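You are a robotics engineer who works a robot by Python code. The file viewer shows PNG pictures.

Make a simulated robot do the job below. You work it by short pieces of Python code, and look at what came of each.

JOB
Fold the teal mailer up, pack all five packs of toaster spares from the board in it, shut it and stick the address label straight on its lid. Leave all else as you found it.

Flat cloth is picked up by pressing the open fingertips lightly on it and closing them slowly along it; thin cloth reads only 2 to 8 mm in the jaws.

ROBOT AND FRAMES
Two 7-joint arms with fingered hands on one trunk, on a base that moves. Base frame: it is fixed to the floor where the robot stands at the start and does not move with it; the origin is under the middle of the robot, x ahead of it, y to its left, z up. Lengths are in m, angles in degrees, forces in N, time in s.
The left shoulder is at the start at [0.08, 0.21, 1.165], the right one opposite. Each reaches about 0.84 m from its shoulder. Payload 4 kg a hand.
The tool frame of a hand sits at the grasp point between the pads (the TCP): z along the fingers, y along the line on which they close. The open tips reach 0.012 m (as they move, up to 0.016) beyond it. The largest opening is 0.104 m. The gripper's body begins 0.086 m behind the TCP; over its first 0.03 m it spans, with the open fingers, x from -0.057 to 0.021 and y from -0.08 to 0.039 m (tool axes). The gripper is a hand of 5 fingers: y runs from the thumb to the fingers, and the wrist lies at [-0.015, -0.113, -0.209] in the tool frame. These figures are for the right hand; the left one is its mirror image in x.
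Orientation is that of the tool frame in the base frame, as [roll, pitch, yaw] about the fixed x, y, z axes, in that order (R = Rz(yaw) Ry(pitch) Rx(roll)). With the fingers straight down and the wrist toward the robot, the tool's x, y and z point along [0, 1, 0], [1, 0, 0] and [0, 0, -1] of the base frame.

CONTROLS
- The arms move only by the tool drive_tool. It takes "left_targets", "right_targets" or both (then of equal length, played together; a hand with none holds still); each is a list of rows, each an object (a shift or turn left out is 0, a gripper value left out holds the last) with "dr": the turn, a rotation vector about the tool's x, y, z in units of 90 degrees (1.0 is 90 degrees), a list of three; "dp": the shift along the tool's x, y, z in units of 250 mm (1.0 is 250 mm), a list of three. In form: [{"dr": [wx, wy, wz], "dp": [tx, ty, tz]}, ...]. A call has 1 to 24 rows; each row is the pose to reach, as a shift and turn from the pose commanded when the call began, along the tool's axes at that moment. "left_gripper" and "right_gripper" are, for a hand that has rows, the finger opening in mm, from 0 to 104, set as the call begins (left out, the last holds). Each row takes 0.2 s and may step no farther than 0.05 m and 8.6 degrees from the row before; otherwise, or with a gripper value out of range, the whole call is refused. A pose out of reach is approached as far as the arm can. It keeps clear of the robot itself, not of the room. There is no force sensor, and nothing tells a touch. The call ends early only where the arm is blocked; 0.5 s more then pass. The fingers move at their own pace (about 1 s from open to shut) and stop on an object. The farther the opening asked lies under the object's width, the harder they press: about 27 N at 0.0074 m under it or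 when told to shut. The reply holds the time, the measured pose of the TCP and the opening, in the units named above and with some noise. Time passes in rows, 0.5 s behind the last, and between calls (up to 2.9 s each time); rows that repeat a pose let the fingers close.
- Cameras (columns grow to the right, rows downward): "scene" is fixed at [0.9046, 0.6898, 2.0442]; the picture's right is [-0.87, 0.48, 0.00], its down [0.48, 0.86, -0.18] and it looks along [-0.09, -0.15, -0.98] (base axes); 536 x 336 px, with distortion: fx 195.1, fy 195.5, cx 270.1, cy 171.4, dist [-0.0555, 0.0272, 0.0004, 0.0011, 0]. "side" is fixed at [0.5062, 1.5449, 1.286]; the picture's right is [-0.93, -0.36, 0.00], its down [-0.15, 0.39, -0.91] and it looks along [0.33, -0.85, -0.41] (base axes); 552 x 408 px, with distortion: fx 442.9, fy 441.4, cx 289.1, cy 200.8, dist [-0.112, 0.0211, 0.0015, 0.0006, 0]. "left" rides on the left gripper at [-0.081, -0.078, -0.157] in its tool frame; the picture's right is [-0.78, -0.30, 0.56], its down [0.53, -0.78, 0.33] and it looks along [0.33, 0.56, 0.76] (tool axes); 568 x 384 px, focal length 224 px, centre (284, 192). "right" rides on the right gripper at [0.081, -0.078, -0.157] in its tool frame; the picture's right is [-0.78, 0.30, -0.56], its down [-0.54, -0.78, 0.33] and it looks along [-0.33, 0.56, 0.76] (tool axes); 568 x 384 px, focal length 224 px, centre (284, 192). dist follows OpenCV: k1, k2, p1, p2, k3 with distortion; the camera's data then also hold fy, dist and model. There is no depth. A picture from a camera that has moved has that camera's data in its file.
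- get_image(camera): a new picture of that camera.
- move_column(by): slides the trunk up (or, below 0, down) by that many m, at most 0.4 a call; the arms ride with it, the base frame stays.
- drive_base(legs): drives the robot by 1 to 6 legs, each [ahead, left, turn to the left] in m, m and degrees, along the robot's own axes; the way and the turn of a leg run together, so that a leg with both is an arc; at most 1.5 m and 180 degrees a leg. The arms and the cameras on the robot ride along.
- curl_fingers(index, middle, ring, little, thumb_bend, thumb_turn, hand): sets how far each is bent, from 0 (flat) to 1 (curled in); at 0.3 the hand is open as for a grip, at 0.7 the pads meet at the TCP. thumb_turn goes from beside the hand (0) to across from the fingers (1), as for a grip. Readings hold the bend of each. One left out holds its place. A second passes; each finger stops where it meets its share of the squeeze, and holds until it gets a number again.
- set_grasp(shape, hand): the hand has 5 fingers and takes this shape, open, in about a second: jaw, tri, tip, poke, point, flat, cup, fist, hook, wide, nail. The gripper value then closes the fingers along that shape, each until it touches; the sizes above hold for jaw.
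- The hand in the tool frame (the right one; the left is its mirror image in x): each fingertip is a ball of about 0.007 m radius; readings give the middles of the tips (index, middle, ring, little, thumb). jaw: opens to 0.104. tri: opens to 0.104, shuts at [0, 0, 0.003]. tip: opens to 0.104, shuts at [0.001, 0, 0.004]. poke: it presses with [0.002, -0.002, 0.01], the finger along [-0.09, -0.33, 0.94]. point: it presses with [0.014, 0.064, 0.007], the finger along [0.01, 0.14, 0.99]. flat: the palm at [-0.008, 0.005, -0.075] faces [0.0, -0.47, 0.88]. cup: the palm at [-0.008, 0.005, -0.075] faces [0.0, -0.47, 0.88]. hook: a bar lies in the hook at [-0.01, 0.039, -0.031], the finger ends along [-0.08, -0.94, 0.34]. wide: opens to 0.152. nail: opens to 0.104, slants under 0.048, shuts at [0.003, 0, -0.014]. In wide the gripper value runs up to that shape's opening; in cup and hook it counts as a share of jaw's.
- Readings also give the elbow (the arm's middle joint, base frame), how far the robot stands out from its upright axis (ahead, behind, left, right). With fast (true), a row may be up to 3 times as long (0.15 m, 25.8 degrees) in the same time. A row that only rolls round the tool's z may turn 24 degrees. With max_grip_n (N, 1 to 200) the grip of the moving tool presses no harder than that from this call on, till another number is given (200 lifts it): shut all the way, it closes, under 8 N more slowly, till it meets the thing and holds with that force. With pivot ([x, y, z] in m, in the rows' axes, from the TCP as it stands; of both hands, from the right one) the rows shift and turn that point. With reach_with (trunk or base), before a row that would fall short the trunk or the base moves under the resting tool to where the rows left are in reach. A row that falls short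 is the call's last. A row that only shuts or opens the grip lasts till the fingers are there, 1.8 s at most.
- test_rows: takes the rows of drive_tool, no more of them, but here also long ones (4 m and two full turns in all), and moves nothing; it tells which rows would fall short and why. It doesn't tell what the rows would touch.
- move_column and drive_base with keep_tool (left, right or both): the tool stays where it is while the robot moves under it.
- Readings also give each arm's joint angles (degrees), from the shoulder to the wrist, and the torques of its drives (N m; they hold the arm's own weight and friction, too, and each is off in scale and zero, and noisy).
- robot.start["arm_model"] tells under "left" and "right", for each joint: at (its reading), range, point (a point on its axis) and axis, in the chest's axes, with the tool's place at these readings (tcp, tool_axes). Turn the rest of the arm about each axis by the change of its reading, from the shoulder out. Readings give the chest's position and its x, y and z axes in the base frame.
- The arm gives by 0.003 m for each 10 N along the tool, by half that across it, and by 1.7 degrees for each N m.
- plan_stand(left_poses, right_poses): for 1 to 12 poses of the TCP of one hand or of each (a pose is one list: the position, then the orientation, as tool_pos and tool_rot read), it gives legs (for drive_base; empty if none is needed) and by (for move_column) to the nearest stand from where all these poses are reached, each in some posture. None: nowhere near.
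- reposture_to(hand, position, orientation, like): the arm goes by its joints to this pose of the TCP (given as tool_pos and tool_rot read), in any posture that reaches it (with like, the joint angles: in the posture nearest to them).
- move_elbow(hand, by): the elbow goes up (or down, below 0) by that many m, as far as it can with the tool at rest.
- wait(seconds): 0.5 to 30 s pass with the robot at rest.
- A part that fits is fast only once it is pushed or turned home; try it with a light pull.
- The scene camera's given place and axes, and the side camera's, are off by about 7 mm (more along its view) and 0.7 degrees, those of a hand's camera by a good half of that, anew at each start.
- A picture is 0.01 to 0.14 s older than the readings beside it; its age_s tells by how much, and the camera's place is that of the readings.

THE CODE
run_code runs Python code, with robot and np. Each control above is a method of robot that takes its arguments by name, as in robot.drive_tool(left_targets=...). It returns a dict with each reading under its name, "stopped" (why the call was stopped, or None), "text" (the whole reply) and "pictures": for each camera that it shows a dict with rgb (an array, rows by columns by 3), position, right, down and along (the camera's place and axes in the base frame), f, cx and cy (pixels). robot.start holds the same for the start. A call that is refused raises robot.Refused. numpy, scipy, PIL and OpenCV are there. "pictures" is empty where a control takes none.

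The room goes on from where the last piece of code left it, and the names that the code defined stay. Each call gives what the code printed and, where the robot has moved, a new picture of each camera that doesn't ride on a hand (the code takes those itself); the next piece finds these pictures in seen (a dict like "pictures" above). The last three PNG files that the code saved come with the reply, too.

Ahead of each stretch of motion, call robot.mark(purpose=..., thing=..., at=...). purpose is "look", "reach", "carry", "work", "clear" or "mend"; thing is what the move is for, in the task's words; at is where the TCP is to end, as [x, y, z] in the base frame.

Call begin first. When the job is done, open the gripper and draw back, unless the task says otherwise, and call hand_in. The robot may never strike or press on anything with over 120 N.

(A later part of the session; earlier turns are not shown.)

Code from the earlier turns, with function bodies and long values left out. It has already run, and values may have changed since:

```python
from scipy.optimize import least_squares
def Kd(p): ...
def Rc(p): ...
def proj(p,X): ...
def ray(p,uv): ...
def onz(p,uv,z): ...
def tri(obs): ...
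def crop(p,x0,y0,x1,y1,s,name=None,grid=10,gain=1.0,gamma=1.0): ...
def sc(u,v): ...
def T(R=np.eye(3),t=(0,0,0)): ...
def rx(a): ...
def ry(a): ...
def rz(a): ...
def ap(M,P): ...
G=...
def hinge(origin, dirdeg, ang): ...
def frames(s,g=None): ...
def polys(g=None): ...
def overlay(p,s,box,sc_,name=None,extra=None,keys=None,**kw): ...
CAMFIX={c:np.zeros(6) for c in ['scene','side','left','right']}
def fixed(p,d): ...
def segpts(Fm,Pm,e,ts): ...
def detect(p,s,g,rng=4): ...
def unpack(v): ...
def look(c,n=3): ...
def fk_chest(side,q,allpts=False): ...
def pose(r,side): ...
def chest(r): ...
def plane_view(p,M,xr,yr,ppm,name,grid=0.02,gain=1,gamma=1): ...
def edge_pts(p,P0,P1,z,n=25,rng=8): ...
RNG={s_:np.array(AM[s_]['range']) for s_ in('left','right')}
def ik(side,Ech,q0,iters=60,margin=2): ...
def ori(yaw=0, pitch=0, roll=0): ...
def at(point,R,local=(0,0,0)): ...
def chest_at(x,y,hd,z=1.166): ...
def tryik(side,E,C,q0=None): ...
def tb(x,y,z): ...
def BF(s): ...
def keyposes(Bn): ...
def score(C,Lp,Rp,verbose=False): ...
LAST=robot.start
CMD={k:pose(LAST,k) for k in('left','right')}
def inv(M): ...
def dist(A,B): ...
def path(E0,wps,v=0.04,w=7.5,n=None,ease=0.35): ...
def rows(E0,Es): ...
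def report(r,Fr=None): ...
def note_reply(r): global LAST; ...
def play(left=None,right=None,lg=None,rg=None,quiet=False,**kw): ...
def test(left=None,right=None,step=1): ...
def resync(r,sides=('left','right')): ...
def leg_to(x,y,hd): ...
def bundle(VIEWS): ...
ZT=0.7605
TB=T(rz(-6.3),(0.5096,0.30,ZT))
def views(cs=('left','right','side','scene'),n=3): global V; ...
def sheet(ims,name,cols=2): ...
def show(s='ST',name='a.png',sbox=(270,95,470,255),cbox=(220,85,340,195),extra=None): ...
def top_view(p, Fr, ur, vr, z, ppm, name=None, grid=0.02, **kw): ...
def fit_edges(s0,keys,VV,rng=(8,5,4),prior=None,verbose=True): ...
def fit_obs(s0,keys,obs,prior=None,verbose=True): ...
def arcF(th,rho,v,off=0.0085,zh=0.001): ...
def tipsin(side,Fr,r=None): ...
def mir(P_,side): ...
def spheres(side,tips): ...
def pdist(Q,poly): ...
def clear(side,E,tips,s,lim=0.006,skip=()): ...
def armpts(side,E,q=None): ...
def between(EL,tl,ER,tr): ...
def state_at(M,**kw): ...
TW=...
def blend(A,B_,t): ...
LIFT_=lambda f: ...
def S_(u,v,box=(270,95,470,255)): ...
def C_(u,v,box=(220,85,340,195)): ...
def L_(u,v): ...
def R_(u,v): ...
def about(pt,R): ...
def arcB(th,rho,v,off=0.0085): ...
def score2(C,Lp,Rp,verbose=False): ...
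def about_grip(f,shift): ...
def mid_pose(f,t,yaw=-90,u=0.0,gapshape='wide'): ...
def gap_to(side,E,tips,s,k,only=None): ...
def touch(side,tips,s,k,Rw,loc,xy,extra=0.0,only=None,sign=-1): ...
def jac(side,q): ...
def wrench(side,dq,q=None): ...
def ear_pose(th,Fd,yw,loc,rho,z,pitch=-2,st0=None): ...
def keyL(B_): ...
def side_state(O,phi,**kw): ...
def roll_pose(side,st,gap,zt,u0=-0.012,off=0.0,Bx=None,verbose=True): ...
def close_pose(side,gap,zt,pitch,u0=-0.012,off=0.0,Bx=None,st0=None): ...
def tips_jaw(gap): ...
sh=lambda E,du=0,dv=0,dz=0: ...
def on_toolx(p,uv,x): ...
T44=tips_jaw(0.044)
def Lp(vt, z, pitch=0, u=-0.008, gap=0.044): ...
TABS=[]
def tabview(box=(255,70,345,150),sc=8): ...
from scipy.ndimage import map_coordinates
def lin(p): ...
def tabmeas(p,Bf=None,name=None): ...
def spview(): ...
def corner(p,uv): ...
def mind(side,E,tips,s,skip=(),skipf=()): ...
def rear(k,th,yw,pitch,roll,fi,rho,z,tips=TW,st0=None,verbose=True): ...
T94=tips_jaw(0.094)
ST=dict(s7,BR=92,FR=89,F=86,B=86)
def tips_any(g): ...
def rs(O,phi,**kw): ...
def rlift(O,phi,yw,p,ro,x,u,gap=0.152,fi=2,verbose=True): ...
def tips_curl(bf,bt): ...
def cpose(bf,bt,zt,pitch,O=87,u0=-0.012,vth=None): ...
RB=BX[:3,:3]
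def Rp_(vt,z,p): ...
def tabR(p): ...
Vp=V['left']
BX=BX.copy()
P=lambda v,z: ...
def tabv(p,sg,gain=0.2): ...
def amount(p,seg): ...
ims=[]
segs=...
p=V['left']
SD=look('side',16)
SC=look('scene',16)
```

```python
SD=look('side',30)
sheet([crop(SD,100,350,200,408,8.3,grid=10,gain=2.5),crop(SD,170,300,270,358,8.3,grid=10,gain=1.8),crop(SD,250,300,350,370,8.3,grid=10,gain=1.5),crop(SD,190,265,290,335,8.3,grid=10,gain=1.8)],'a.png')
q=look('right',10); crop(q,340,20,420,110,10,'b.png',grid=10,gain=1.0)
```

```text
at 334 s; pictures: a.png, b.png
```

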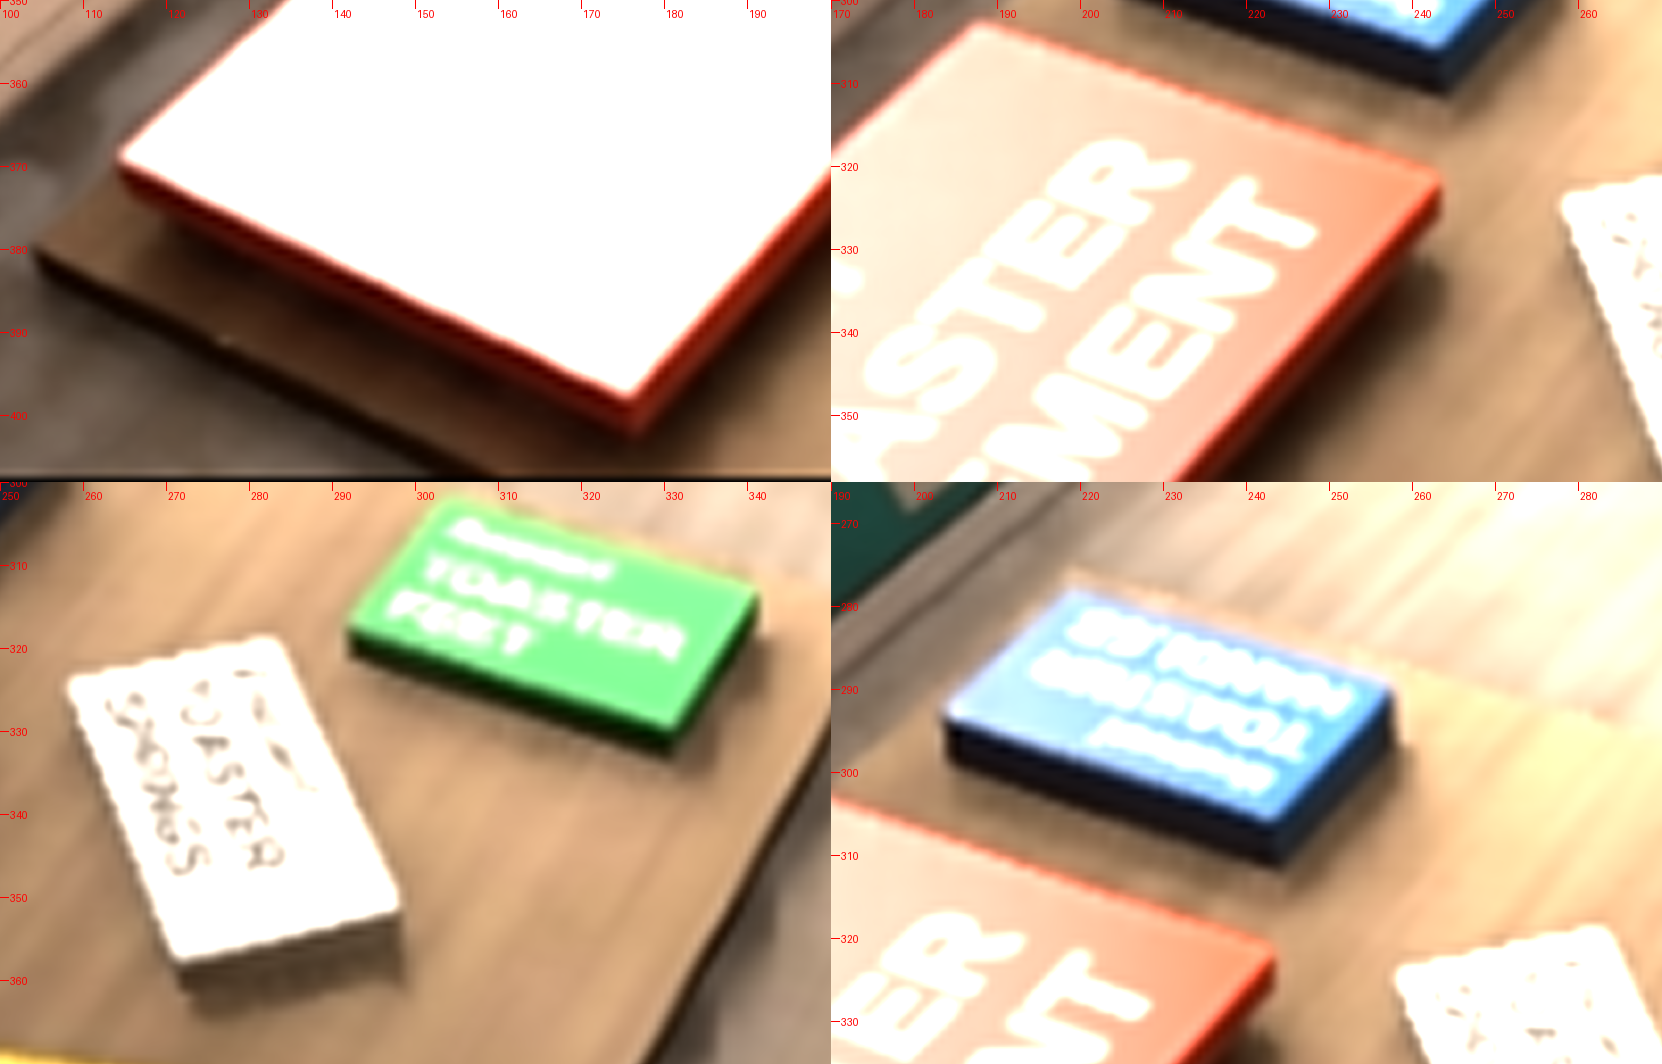

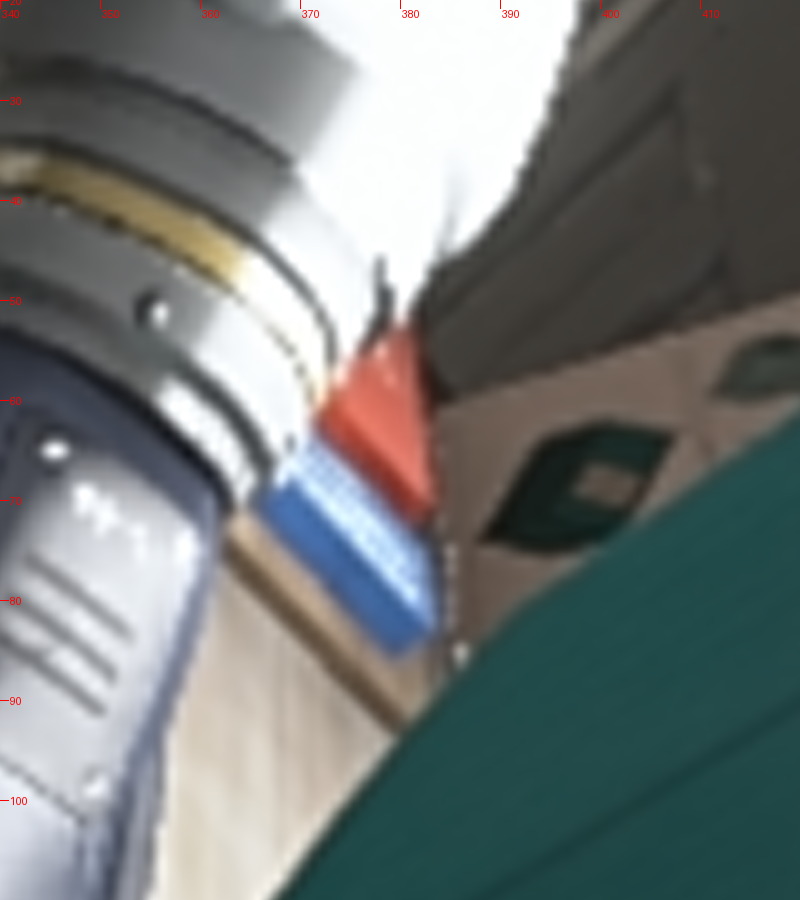

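```python
def corners(k,z0):
    x,y,yaw,L,W,H=k; c=np.array([(-1,-1),(1,-1),(1,1),(-1,1)])*np.array([L,W])/2
    P=ap(T(rz(yaw),(x,y,z0)),np.c_[c,np.zeros(4)]); return np.vstack([P+[0,0,H],P])
OBS={'red':dict(k=[0.865,1.105,83,0.185,0.12,0.011],sd=[(188,302.2),(243.7,321.7),(176,398),(114,369)],sb=[(176.5,402.5),(243.5,326)],sc=[(310.7,244.3),(324.6,274.1),(306.6,283.4),(293.2,253)]),
'blue':dict(k=[0.865,0.943,-5,0.092,0.055,0.014],sd=[(218.5,277.7),(257.7,290),(243.7,306),(203.5,293.3)],sb=[(244,311.7),(204,298.8),(258,295.5)],sc=[(301,231.6),(304.9,240.4),(291.4,247.1),(287.5,238)]),
'green':dict(k=[0.687,0.947,-5,0.077,0.05,0.009],sd=[(303.3,301.3),(341.7,313),(331.2,329.8),(291.8,317.5)],sb=[(330.8,333.5),(292,321.2)],sc=[(323.9,219.1),(327.5,227.1),(316.3,232),(312.7,224.5)]),
'white':dict(k=[0.732,1.025,-52,0.085,0.044,0.009],sd=[(258,323.7),(283.3,318.5),(298.5,350.8),(271.2,358)],sb=[(271.8,361.5),(298.3,354.5)],sc=[(315.7,234),(328.2,239.3),(325.7,246.9),(312.3,240.9)]),
'yellow':dict(k=[0.717,1.138,-80,0.082,0.05,0.009],sd=[(248.3,368.7),(280.5,373.3)],sb=[],sc=[(331.1,247.9),(339.9,258.8),(333.2,264.4),(324.4,252.9)])}
ZBD=0.7675
names_=list(OBS)
def resid(v,pr=False):
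    z0=v[-1]; out=[]
    for i,n in enumerate(names_):
        k=v[6*i:6*i+6]; C=corners(k,z0); o=OBS[n]
        for pic,key,sl,w in((SD,'sd',slice(0,4),1),(SD,'sb',slice(4,8),1),(SC,'sc',slice(0,4),1)):
            uv=proj(pic,C[sl])
            for q in o[key]:
                d=uv-np.array(q); out+=list(w*d[np.argmin((d**2).sum(1))])
        out.append((k[5]-0.01)/0.004)
    return np.array(out)
v0=np.r_[np.concatenate([OBS[n]['k'] for n in names_]),ZBD]
o=least_squares(resid,v0,x_scale=np.r_[np.tile([.001,.001,1,.001,.001,.001],5),.001])
print('z0',o.x[-1].round(4),'rms',o.fun.std().round(2))
PK={}
for i,n in enumerate(names_):
    PK[n]=o.x[6*i:6*i+6].copy(); print(n,PK[n].round(4),'table',ap(inv(TB),np.r_[PK[n][:2],ZT])[0].round(3))
for z in (0.7665,): 
    for uv in [(357.3,315.2),(103.8,379.8),(218.7,275.3)]: print(onz(SD,uv,z).round(4))
```

```text
z0 0.7715 rms 0.4
red [ 0.869   1.1032 85.2394  0.1867  0.1199  0.0118] table [0.269 0.838 0.   ]
blue [ 0.8622  0.9471 -4.3721  0.0895  0.0543  0.0127] table [0.279 0.682 0.   ]
green [ 0.6888  0.9502 -5.3925  0.075   0.0507  0.008 ] table [0.107 0.666 0.   ]
white [  0.7327   1.0269 -51.2781   0.0855   0.0454   0.0078] table [0.142 0.747 0.   ]
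yellow [  0.7166   1.1432 -80.7051   0.0815   0.0508   0.0065] table [0.113 0.861 0.   ]
[[0.6241 0.91   0.7665]]
[[0.9509 1.2036 0.7665]]
[[0.925  0.8839 0.7665]]
at 334 s; pictures: none, as the robot has not moved
```

```python
print(RNG); print(TW.round(4))
E,pts,axs=fk_chest('left',np.zeros(7),True); print(pts.round(3),axs.round(2),E.round(3))
for uv in [(90,372),(150,325),(225,265)]: print('card foot',onz(SD,uv,ZT).round(3),ap(inv(TB),onz(SD,uv,ZT))[0].round(3))
```

```text
{'left': array([[-107.,  107.],
       [ -66.,  124.],
       [-147.,  147.],
       [   2.,  147.],
       [-164.,  164.],
       [-115.,  115.],
       [-172.,  172.]]), 'right': array([[-107.,  107.],
       [ -66.,  124.],
       [-147.,  147.],
       [   2.,  147.],
       [-164.,  164.],
       [-115.,  115.],
       [-172.,  172.]])}
[[ 0.0057  0.081  -0.0136]
 [-0.011   0.082  -0.0133]
 [-0.028   0.0816 -0.0145]
 [-0.045   0.073  -0.033 ]
 [ 0.0016 -0.083  -0.0143]]
[[ 0.077  0.209  0.07 ]
 [ 0.077  0.209  0.   ]
 [ 0.077  0.209 -0.09 ]
 [ 0.058  0.21  -0.3  ]
 [ 0.078  0.21  -0.396]
 [ 0.079  0.21  -0.6  ]
 [ 0.079  0.21  -0.67 ]] [[-0. -0.  1.]
 [-0. -1. -0.]
 [-0. -0.  1.]
 [-0. -1. -0.]
 [-0. -0.  1.]
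 [ 0. -1. -0.]
 [-0. -0.  1.]] [[-0.     0.8   -0.6    0.044]
 [ 1.     0.     0.     0.195]
 [ 0.001 -0.6   -0.8   -0.835]
 [ 0.     0.     0.     1.   ]]
card foot [[0.988 1.196 0.76 ]] [0.378 0.943 0.   ]
card foot [[0.968 1.063 0.76 ]] [0.372 0.809 0.   ]
card foot [[0.937 0.836 0.76 ]] [0.366 0.58  0.   ]
at 334 s; pictures: none, as the robot has not moved
```

```python
Bt=lambda x,y,psi=-2.3:TB@T(rz(psi),(x,y,0))
def pkframe(n,dz=0): k=PK[n]; return T(rz(k[2]),(k[0],k[1],0.7705+dz))
def keyposes2(B):
    P=[]
    for n,yw in(('red',-90),('yellow',90),('white',90),('blue',-90),('green',-90)):
        for dz in(0.012,0.10): P.append(pkframe(n)@T(ori(yw),(0,0,dz)))
    Q=[B@T(ori(0,10),(0,0,z)) for z in (0.12,0.012)]+[B@T(ori(-90),(0,v,z)) for v in(-0.045,0.045) for z in (0.12,0.03)]
    return P,Q
def sc3(C,PP,verbose=False):
    tot=0
    for E in PP:
        q0=[14,26,-10,62,42,-80,-60]
        q,e,pts=ik('left',inv(C)@E,q0,80)
        m=np.minimum(q-RNG['left'][:,0],RNG['left'][:,1]-q)
        tot+=e*100+np.sum(np.clip((28-m)/25,0,1)**2)
        if verbose: print('%.3f'%e,np.round(q).astype(int),ap(inv(TB)@C,pts[[3,5]]).round(2).tolist())
    return tot
for by in (0.05,0.12,0.2):
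    P_,Q_=keyposes2(Bt(0.135,by)); out=[]
    for y in (0.25,0.3,0.35,0.4):
        for hd in (-30,-15,0):
            for z in (1.08,1.16,1.24):
                C=TB@T(rz(hd),(-0.36,y,z-ZT)); out.append((round(sc3(C,P_[::2]+Q_),2),y,hd,z))
    out.sort(); print(by,out[:6])
```

```text
0.05 [(np.float64(2.05), 0.35, -15, 1.08), (np.float64(2.29), 0.4, -30, 1.16), (np.float64(2.67), 0.4, -30, 1.24), (np.float64(2.77), 0.35, -30, 1.16), (np.float64(3.1), 0.35, -15, 1.16), (np.float64(3.48), 0.4, -30, 1.08)]
0.12 [(np.float64(1.47), 0.4, -15, 1.16), (np.float64(1.85), 0.4, -30, 1.24), (np.float64(1.95), 0.4, -15, 1.08), (np.float64(2.4), 0.4, -30, 1.16), (np.float64(2.45), 0.35, -15, 1.08), (np.float64(2.85), 0.35, -15, 1.16)]
0.2 [(np.float64(1.55), 0.4, -15, 1.16), (np.float64(1.91), 0.4, -30, 1.24), (np.float64(2.53), 0.4, -15, 1.08), (np.float64(2.75), 0.4, -30, 1.16), (np.float64(3.07), 0.4, -15, 1.24), (np.float64(3.09), 0.35, -15, 1.16)]
at 334 s; pictures: none, as the robot has not moved
```

```python
P_,Q_=keyposes2(Bt(0.135,0.055))
for x,y,hd,z in((-0.36,0.37,-22,1.14),(-0.35,0.38,-20,1.17)):
    C=TB@T(rz(hd),(x,y,z-ZT)); print(x,y,hd,z,C[:3,3].round(3),sc3(C,P_+Q_,True))
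print(ap(inv(TB),BX[:3,3]))
crop(SC,260,0,536,336,4,'a.png',grid=20,gain=1.3)
for uv in [(391,92),(428,158),(367,125),(385,168),(400,150)]:
    print(uv,onz(SC,uv,0.72).round(2),onz(SC,uv,0.0).round(2))
```

```text
0.000 [ 56  44  13  58  16 -75 -45] [[-0.05, 0.64, 0.15], [0.16, 0.85, 0.23]]
0.000 [ 56  51  12  65  15 -87 -40] [[-0.02, 0.66, 0.18], [0.16, 0.85, 0.32]]
0.000 [ 60  26  24  88  16 -86 -44] [[-0.12, 0.6, 0.1], [-0.0, 0.84, 0.23]]
0.000 [  62   35   22   94   13 -100  -40] [[-0.08, 0.63, 0.12], [-0.0, 0.84, 0.32]]
0.000 [ 40  11  12 105 -11 -80  13] [[-0.17, 0.54, 0.08], [0.05, 0.68, 0.23]]
0.000 [ 41  23  12 112 -13 -98   8] [[-0.11, 0.56, 0.1], [0.05, 0.68, 0.32]]
0.000 [  51   65   -6   20   39 -101 -113] [[0.02, 0.66, 0.24], [0.29, 0.8, 0.23]]
0.000 [  53   69  -14   31   50 -110 -102] [[0.02, 0.68, 0.25], [0.29, 0.8, 0.32]]
0.000 [  89   38  -48   79   67 -112  -94] [[-0.15, 0.7, 0.14], [0.12, 0.78, 0.23]]
0.000 [  92   52  -55   85   85 -113  -81] [[-0.15, 0.76, 0.19], [0.12, 0.78, 0.32]]
0.000 [-36  54 -18  58 -28 -91  64] [[-0.08, 0.34, 0.19], [-0.01, 0.08, 0.31]]
0.000 [-38  47 -16  48 -33 -78  73] [[-0.1, 0.36, 0.16], [-0.01, 0.08, 0.2]]
0.000 [-20  66 -20  39  41 -74 -38] [[-0.01, 0.36, 0.24], [0.15, 0.12, 0.33]]
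0.000 [-21  61 -19  31  42 -63 -45] [[-0.02, 0.37, 0.22], [0.15, 0.12, 0.24]]
0.000 [-10  54 -19  63  41 -86 -38] [[-0.01, 0.42, 0.19], [0.16, 0.21, 0.33]]
0.000 [-10  46 -19  57  40 -75 -45] [[-0.03, 0.43, 0.16], [0.16, 0.21, 0.24]]
-0.36 0.37 -22 1.14 [0.192 0.707 1.14 ] 4.305583384211621
0.000 [ 53  40  13  59  17 -71 -45] [[-0.05, 0.64, 0.17], [0.16, 0.85, 0.23]]
0.000 [ 53  46  11  67  16 -84 -40] [[-0.03, 0.66, 0.19], [0.16, 0.85, 0.32]]
0.000 [ 58  20  23  89  18 -81 -44] [[-0.13, 0.6, 0.12], [-0.0, 0.84, 0.23]]
0.000 [ 59  29  21  96  15 -96 -39] [[-0.1, 0.63, 0.14], [-0.0, 0.84, 0.32]]
0.000 [ 38   6   9 104 -12 -75  17] [[-0.19, 0.55, 0.11], [0.05, 0.68, 0.23]]
0.000 [ 38  16  10 112 -13 -93  12] [[-0.14, 0.57, 0.12], [0.05, 0.68, 0.32]]
0.000 [  48   61   -6   21   39  -98 -113] [[0.02, 0.67, 0.25], [0.29, 0.8, 0.23]]
0.000 [  48   63   -6   34   41 -110 -104] [[0.02, 0.67, 0.26], [0.29, 0.8, 0.32]]
0.000 [  82   31  -40   79   57 -113  -99] [[-0.15, 0.68, 0.14], [0.12, 0.78, 0.23]]
0.000 [  90   46  -55   87   79 -112  -82] [[-0.15, 0.75, 0.19], [0.12, 0.78, 0.32]]
0.000 [-40  54 -19  52 -29 -87  68] [[-0.08, 0.35, 0.22], [-0.01, 0.08, 0.31]]
0.000 [-42  49 -16  38 -34 -73  79] [[-0.1, 0.36, 0.2], [-0.01, 0.08, 0.2]]
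0.000 [-24  66 -20  33  42 -68 -40] [[-0.01, 0.37, 0.27], [0.15, 0.12, 0.33]]
0.000 [-27  63 -19  20  45 -56 -49] [[-0.02, 0.37, 0.26], [0.15, 0.12, 0.24]]
0.000 [-13  52 -20  59  40 -80 -39] [[-0.01, 0.43, 0.21], [0.16, 0.21, 0.33]]
0.000 [-14  46 -20  51  41 -69 -46] [[-0.03, 0.44, 0.19], [0.16, 0.21, 0.24]]
-0.35 0.38 -20 1.17 [0.203 0.716 1.17 ] 3.776894418403429
[[0.0535 0.0515 0.    ]]
(391, 92) [[-0.3   0.39  0.72]] [[-0.96  0.22  0.  ]]
(428, 158) [[-0.24  0.94  0.72]] [[-0.86  1.07  0.  ]]
(367, 125) [[0.01 0.52 0.72]] [[-0.47  0.43  0.  ]]
(385, 168) [[0.08 0.85 0.72]] [[-0.37  0.93  0.  ]]
(400, 150) [[-0.09  0.79  0.72]] [[-0.64  0.85  0.  ]]
at 334 s; pictures: a.png
```

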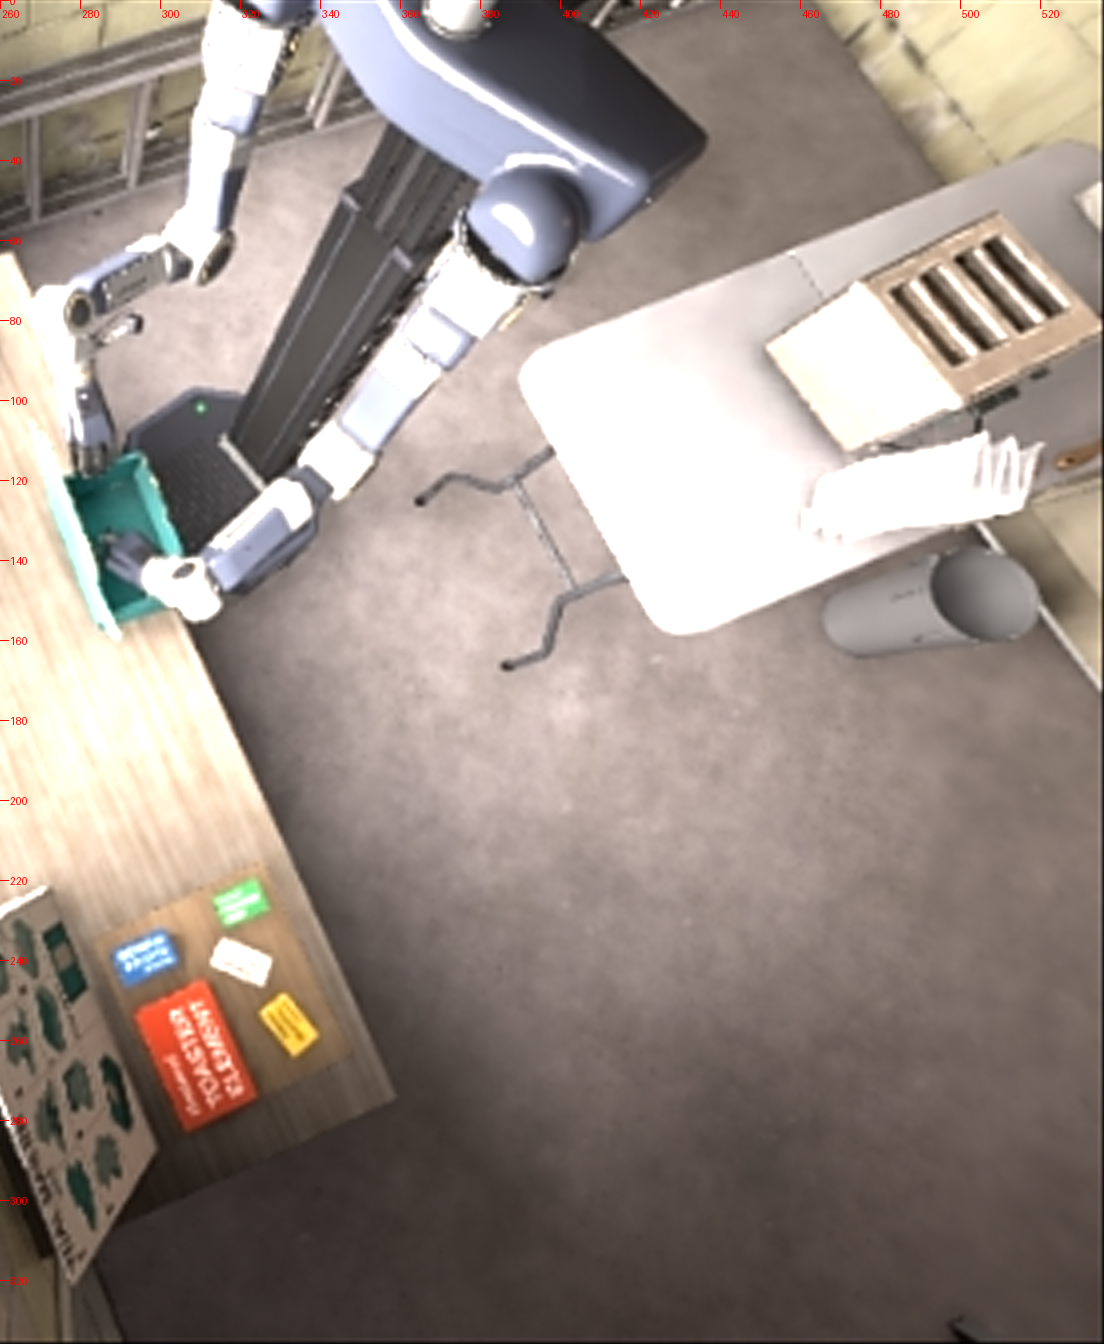

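```python
EL0,ER0=CMD['left'],CMD['right']
EL1,ER1=sh(EL0,0.004,0,0.006),sh(ER0,0.004,0,0.0035)
EL2,ER2=sh(EL1,0.080,0.003,0),sh(ER1,0.080,0.003,0)
pl=path(EL0,[EL1,EL2],v=[0.004,0.016]); pr=path(ER0,[ER1,ER2],n=len(pl),v=[0.0029,0.016])
pr=[T(t=(a[:3,3]-EL0[:3,3])*np.array([1,1,0.58]))@ER0 for a in pl]
test(left=pl,right=pr)
robot.mark(purpose='carry',thing='teal mailer (back onto the table)',at=EL2[:3,3].tolist())
r=play(left=pl,right=pr)
views()
d=RB@np.array([0.08,0.003,0]); s=dict(ST,x=ST['x']+d[0],y=ST['y']+d[1])
show(s,'a.png',(335,75,515,255),(240,85,350,195))
```

```text
left every row is in reach
left fingertips at the last pose, as now bent (base frame): [[0.647, 0.328, 0.763], [0.664, 0.329, 0.765], [0.681, 0.331, 0.768], [0.694, 0.335, 0.785], [0.638, 0.436, 0.766]]
right every row is in reach
right fingertips at the last pose, as now bent (base frame): [[0.621, 0.223, 0.846], [0.638, 0.218, 0.848], [0.654, 0.218, 0.85], [0.67, 0.218, 0.862], [0.618, 0.164, 0.844]]
reply: ["left joints allow a turn about the tool's z of: [20.0, -190.0]", "right joints allow a turn about the tool's z of: [230.0, -110.0]"]
left pos [0.0705 0.0479 0.0113] lag mm [-0.2  0.3  4.8] deg 1.0 gap 0.0923 q [8, 44, -9, 34, 45, -81, -99] tq [-1.08, 9.16, 0.86, 3.53, -0.27, 0.67, -0.16]
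right pos [ 0.0763 -0.1414  0.0904] lag mm [-0.2  0.8  3.2] deg 0.4 gap 0.0447 q [-24, 29, 29, 74, 26, -90, -75] tq [0.33, 9.35, -0.48, 4.92, -0.08, 0.79, 0.09]
t 336.0 stopped None
at 336 s; pictures: scene, side, a.png
```

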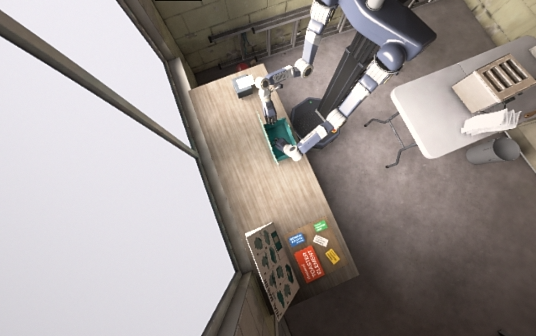

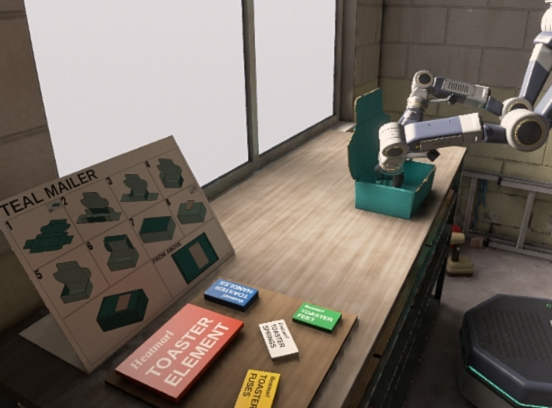

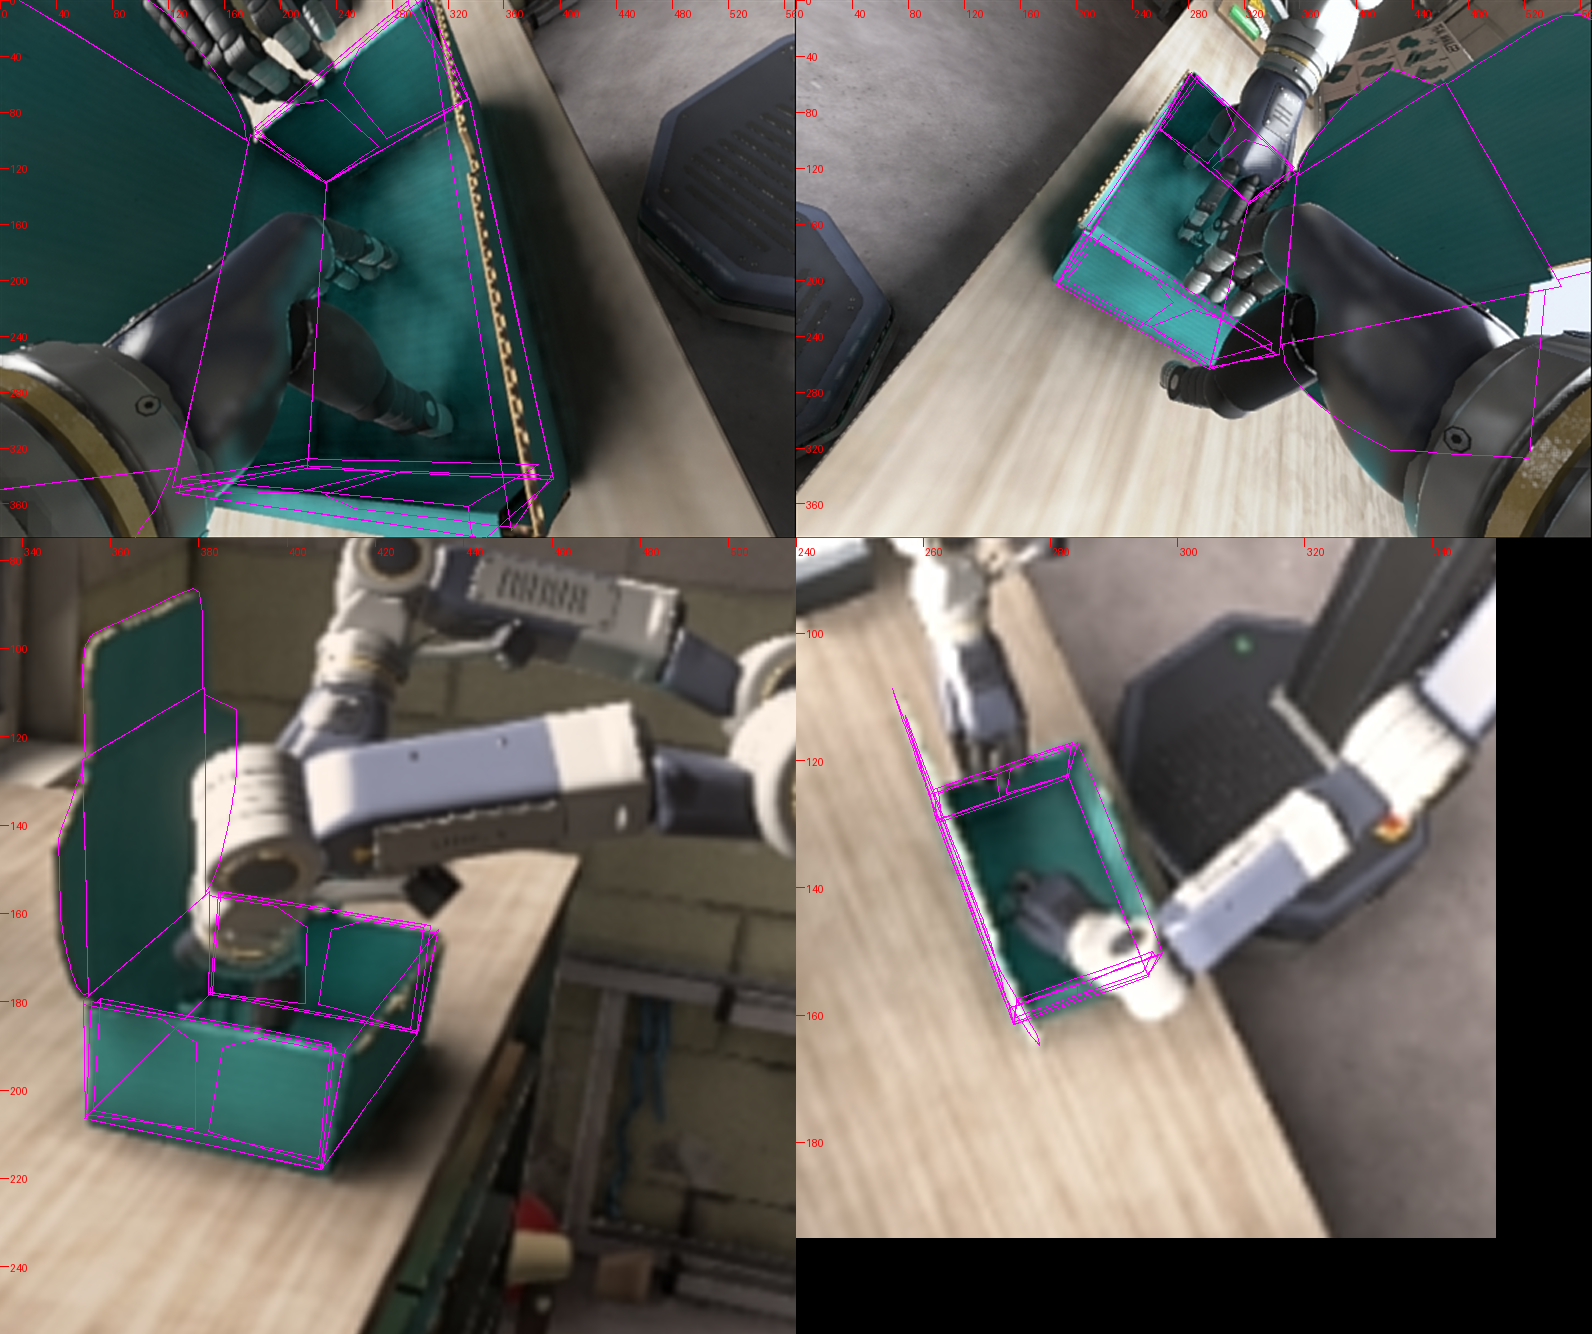

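```python
sheet([overlay(V['left'],s,(200,0,440,384),2.6,grid=20,gain=1.3,keys=['F','B','SL','SR','base']),overlay(V['right'],s,(170,30,400,280),4,grid=20,gain=1.1,keys=['F','B','SL','SR','base','OR'])],'a.png')
```

```text
at 336 s; pictures: a.png
```

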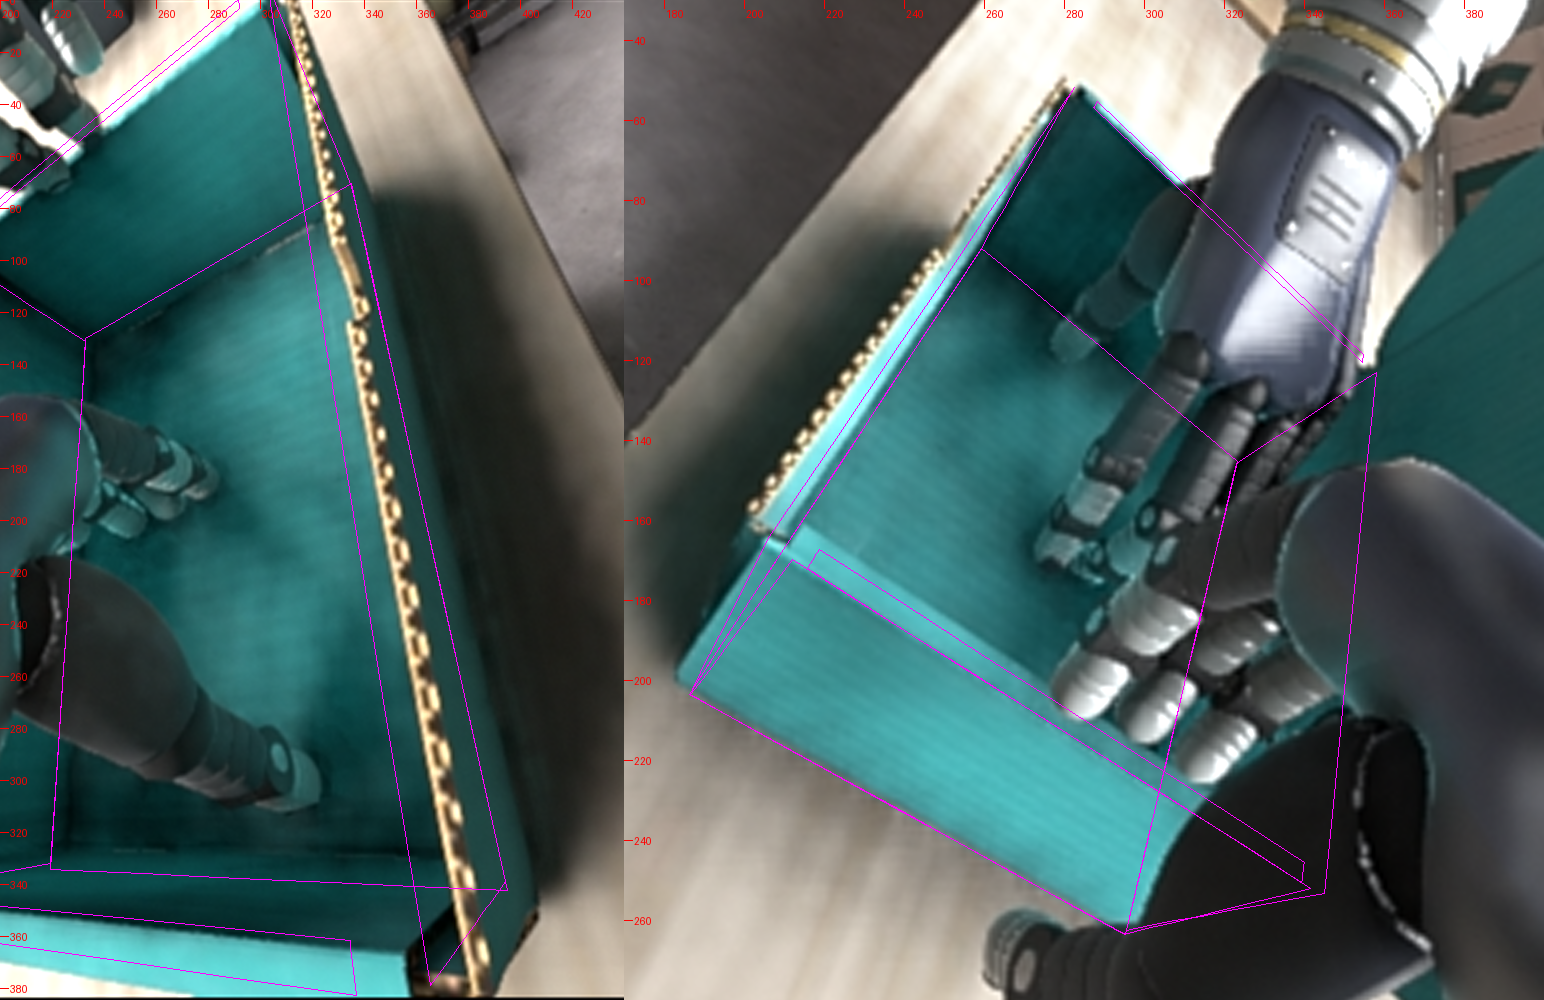

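```python
pL,pR=V['left'],V['right']; hf,bf=G['hf'],G['bf']
Ft=((hf,-bf),(hf,bf))
obs=[(pL,'F',Ft,(315,10)),(pL,'F',Ft,(336.5,126)),(pL,'F',Ft,(359.5,240)),(pL,'F',Ft,(385,375)),
 (pR,'F',(hf,bf),(202,158)),(pR,'F',(hf,-bf),(279.5,50)),(pR,'OR',(0,-0.076),(184.5,199.5)),(pR,'OR',(0.08,-0.076),(206,165)),
 (pR,'OR',((0,-.07),(0,.07)),(250,237.5)),(pL,'SL',((0.007,-.07),(0.007,.07)),(300,360)),(pL,'SL',(0.007,0.0726),(356,366.5)),(pL,'base',((G['a']-.001,-.1),(G['a']-.001,.1)),(225,310)),(pL,'base',((G['a']-.001,-.1),(G['a']-.001,.1)),(235,140))]
s=fit_obs(s,['x','y','yaw','F'],obs)
ST.update({k:s[k] for k in('x','y','yaw','F')}); BX=BF(ST); RB=BX[:3,:3]; print('table',ap(inv(TB),BX[:3,3]).round(4),ST['yaw']+6.3)
C0_=chest(LAST); CG=TB@T(rz(-18),(-0.365,0.37,C0_[2,3]-ZT))
back=C0_@inv(CG)
ELtr=back@pkframe('red')@T(ori(-90),(-0.02,0.05,0.235))
print(ap(inv(TB),(inv(back)@ELtr)[:3,3]),ap(inv(TB),ELtr[:3,3]))
ERp=C0_@T(ori(25,15),(0.36,-0.36,0)); ERp[2,3]=ZT+0.25
EL0,ER0=CMD['left'],CMD['right']
La=sh(EL0,-0.003,0,0.095); Lb=BX@T(ori(-50),(-0.07,0.13,0.17))
Ra=sh(ER0,-0.01,-0.005,0.035); Rb_=BX@T(ori(70,6),(-0.12,-0.26,0.19))
pl=path(EL0,[La,Lb,ELtr],v=[0.035,0.045,0.045],w=8); pr=path(ER0,[Ra,Rb_,ERp],v=[0.02,0.045,0.045],w=8)
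print(len(pl),len(pr)); test(left=pl,right=pr)
for E in pl[:9]: print('L',clear('left',E,T94,ST,0.012))
for E in pr[:6]: print('R',clear('right',E,T44,ST,0.012))
print(tryik('left',ELtr,C0_,LAST['left_joint angles']),tryik('right',ERp,C0_,LAST['right_joint angles']),ap(inv(TB),ERp[:3,3]),ap(inv(TB),(inv(back)@ERp)[:3,3]))
```

```text
x 0.6418(0.0004) y 0.3395(0.0003) yaw -8.323(0.2) F 86.36(0.3) | res [ 1.4  0.2  0.4 -0.7 -1.1  1.4 -0.2 -2.1 -2.1 -0.   0.6 -1.   0.7 -0.6
 -0.6 -0.2  1.6  0.8]
table [[0.1271 0.0538 0.    ]] -2.0227561483004957
[[0.2197 0.8164 0.245 ]] [[-0.1244  0.5209  0.2444]]
20 15
left every row is in reach
left fingertips at the last pose, as now bent (base frame): [[0.491, 0.849, 1.0], [0.484, 0.863, 1.002], [0.476, 0.88, 1.005], [0.468, 0.891, 1.022], [0.392, 0.803, 1.002]]
right every row is in reach
right fingertips at the last pose, as now bent (base frame): [[0.54, -0.111, 1.015], [0.554, -0.124, 1.014], [0.557, -0.14, 1.018], [0.566, -0.153, 1.031], [0.495, -0.148, 1.0]]
L IL/thumbT:12
L IL/thumbT:12
L IL/thumbT:12
L 
L 
L 
L 
L 
L 
R SR/middleT:5 OR/middleT:5 IR/middleT:5 SR/indexT:5 IR/indexT:6 OR/indexT:6 SR/ringT:9
R 
R 
R 
R 
R 
err 0.000 q [50, 46, 14, 79, 14, -95, -37] elbow [0.27 0.56 1.03] err 0.000 q [52, 17, 8, 117, 55, -113, -52] elbow [ 0.27 -0.07  0.96] [[ 0.0574 -0.4287  0.25  ]] [[-0.1336 -0.0836  0.2502]]
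at 336 s; pictures: scene, side
```

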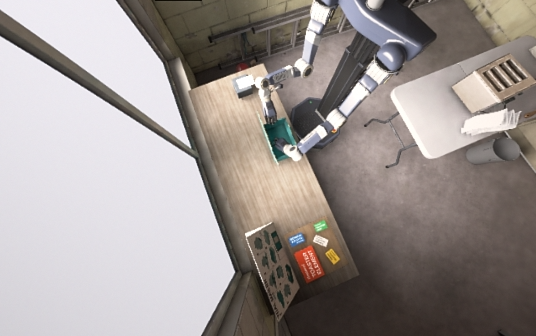

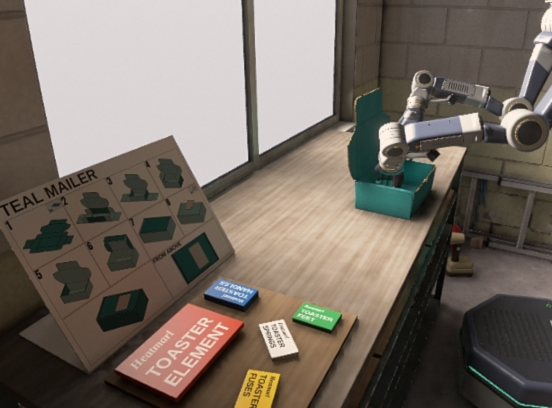

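```python
ERp=C0_@T(ori(35,35),(0.40,-0.33,0)); ERp[2,3]=ZT+0.26
print(tryik('right',ERp,C0_,LAST['right_joint angles']),ap(inv(TB),(inv(back)@ERp)[:3,3]))
pr=path(ER0,[Ra,Rb_,ERp],v=[0.02,0.045,0.045],w=8,n=18)
robot.mark(purpose='clear',thing='teal mailer',at=ELtr[:3,3].tolist())
r=play(left=pl,right=pr)
views(('side','scene'))
sheet([overlay(V['side'],ST,(330,75,480,235),5.3,grid=20),crop(V['scene'],245,95,325,175,10,grid=20)],'a.png')
```

```text
err 0.000 q [18, 18, 48, 107, 66, -113, -66] elbow [ 0.3  -0.02  0.97] [[-0.0863 -0.0674  0.2603]]
reply: ["left joints allow a turn about the tool's z of: [90.0, -160.0]", "right joints allow a turn about the tool's z of: [310.0, -150.0]"]
left pos [-0.2702  0.4574  0.2424] lag mm [-2.4 -0.6 -2. ] deg 0.3 gap 0.0929 q [50, 46, 15, 80, 14, -96, -38] tq [-0.8, 12.36, 0.27, 5.0, 0.52, 0.63, -0.15]
right pos [-0.022  -0.4434  0.2612] lag mm [0.5 1.2 1.2] deg 0.1 gap 0.0435 q [18, 18, 48, 107, 66, -113, -66] tq [-0.56, 6.78, -0.27, 5.56, 1.24, 0.77, 0.18]
t 340.6 stopped None
at 341 s; pictures: scene, side, a.png
```

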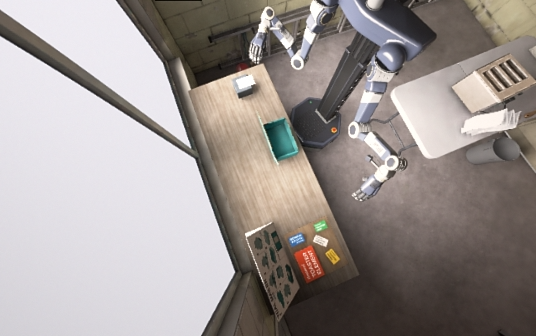

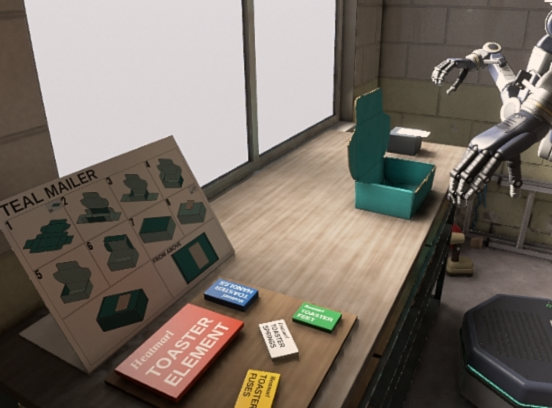

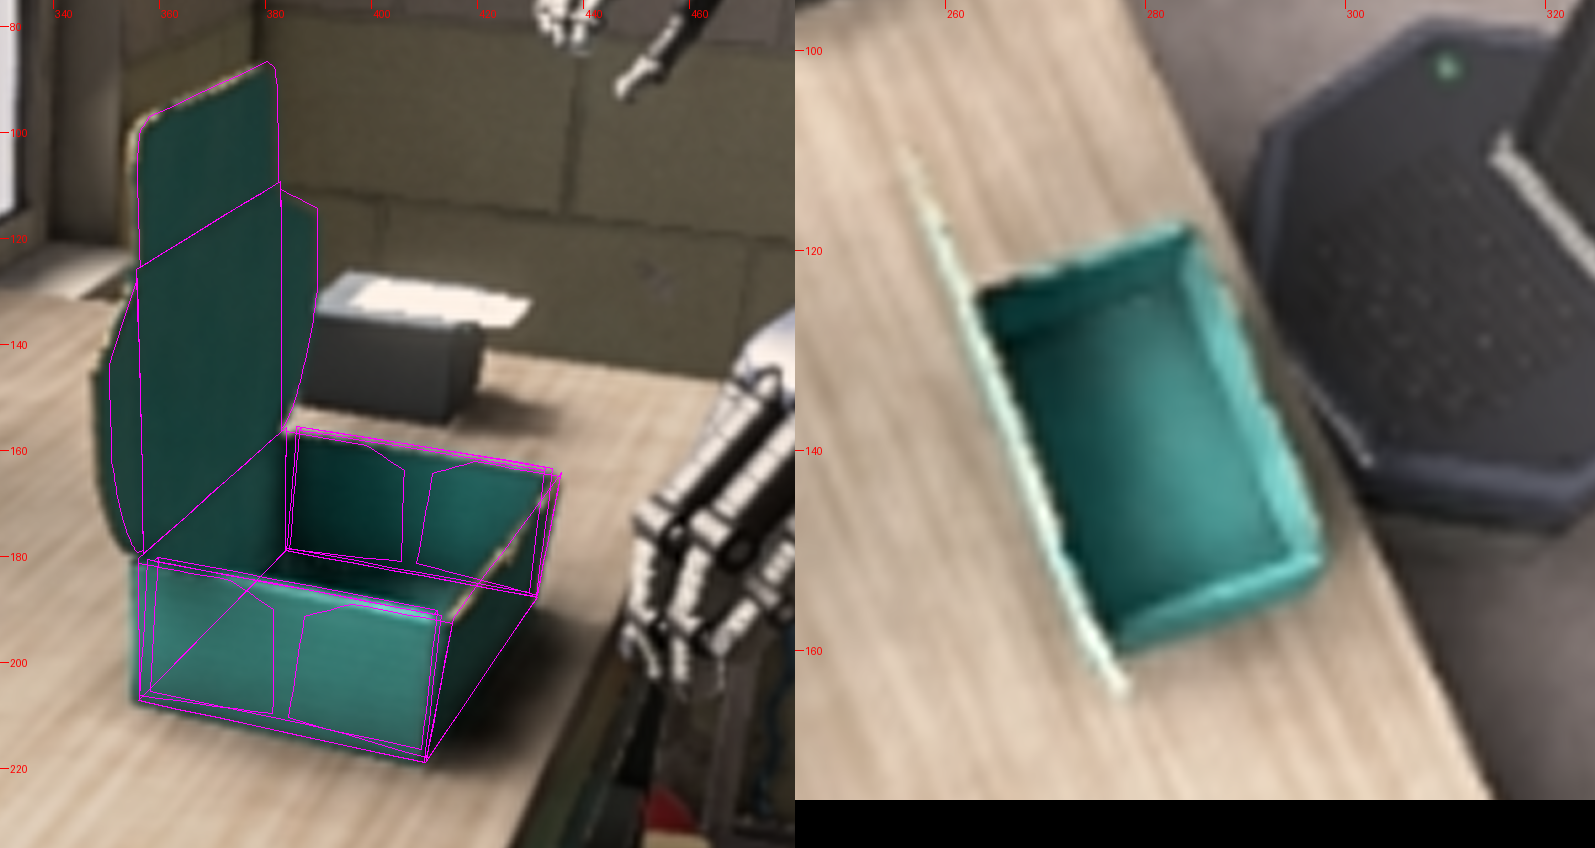

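```python
VD=dict(views())
sheet([crop(V['left'],0,0,568,384,1.5,grid=40),crop(V['right'],0,0,568,384,1.5,grid=40)],'a.png')
hdG=np.degrees(np.arctan2(CG[1,0],CG[0,0])); leg=leg_to(CG[0,3],CG[1,3],hdG); print(leg)
C0_=chest(LAST)
for t in np.linspace(0,1,7):
    th=np.radians(leg[2]*t); Vm_=np.eye(2) if t==0 else np.array([[np.sin(th),-(1-np.cos(th))],[1-np.cos(th),np.sin(th)]])/th
    d=Vm_@np.array(leg[:2])*t; C=C0_@T(rz(leg[2]*t),(d[0],d[1],0)); M=inv(TB)@C@inv(C0_)
    print(ap(inv(TB),C[:3,3])[0][:2].round(3),'L',ap(M,CMD['left'][:3,3])[0].round(2),'R',ap(M,CMD['right'][:3,3])[0].round(2))
```

```text
[-7.034982300620888e-05, 0.5462654046650337, -32.267227099080216]
[-0.379 -0.168] L [-0.12  0.52  0.24] R [ 0.09 -0.39  0.26]
[-0.398 -0.079] L [-0.08  0.58  0.24] R [ 0.05 -0.34  0.26]
[-0.407  0.012] L [-0.03  0.64  0.24] R [ 0.01 -0.29  0.26]
[-0.409  0.103] L [0.03 0.69 0.24] R [-0.02 -0.24  0.26]
[-0.402  0.194] L [0.09 0.74 0.24] R [-0.05 -0.18  0.26]
[-0.386  0.283] L [0.15 0.78 0.24] R [-0.07 -0.13  0.26]
[-0.362  0.371] L [0.22 0.82 0.24] R [-0.08 -0.07  0.26]
at 341 s; pictures: a.png
```

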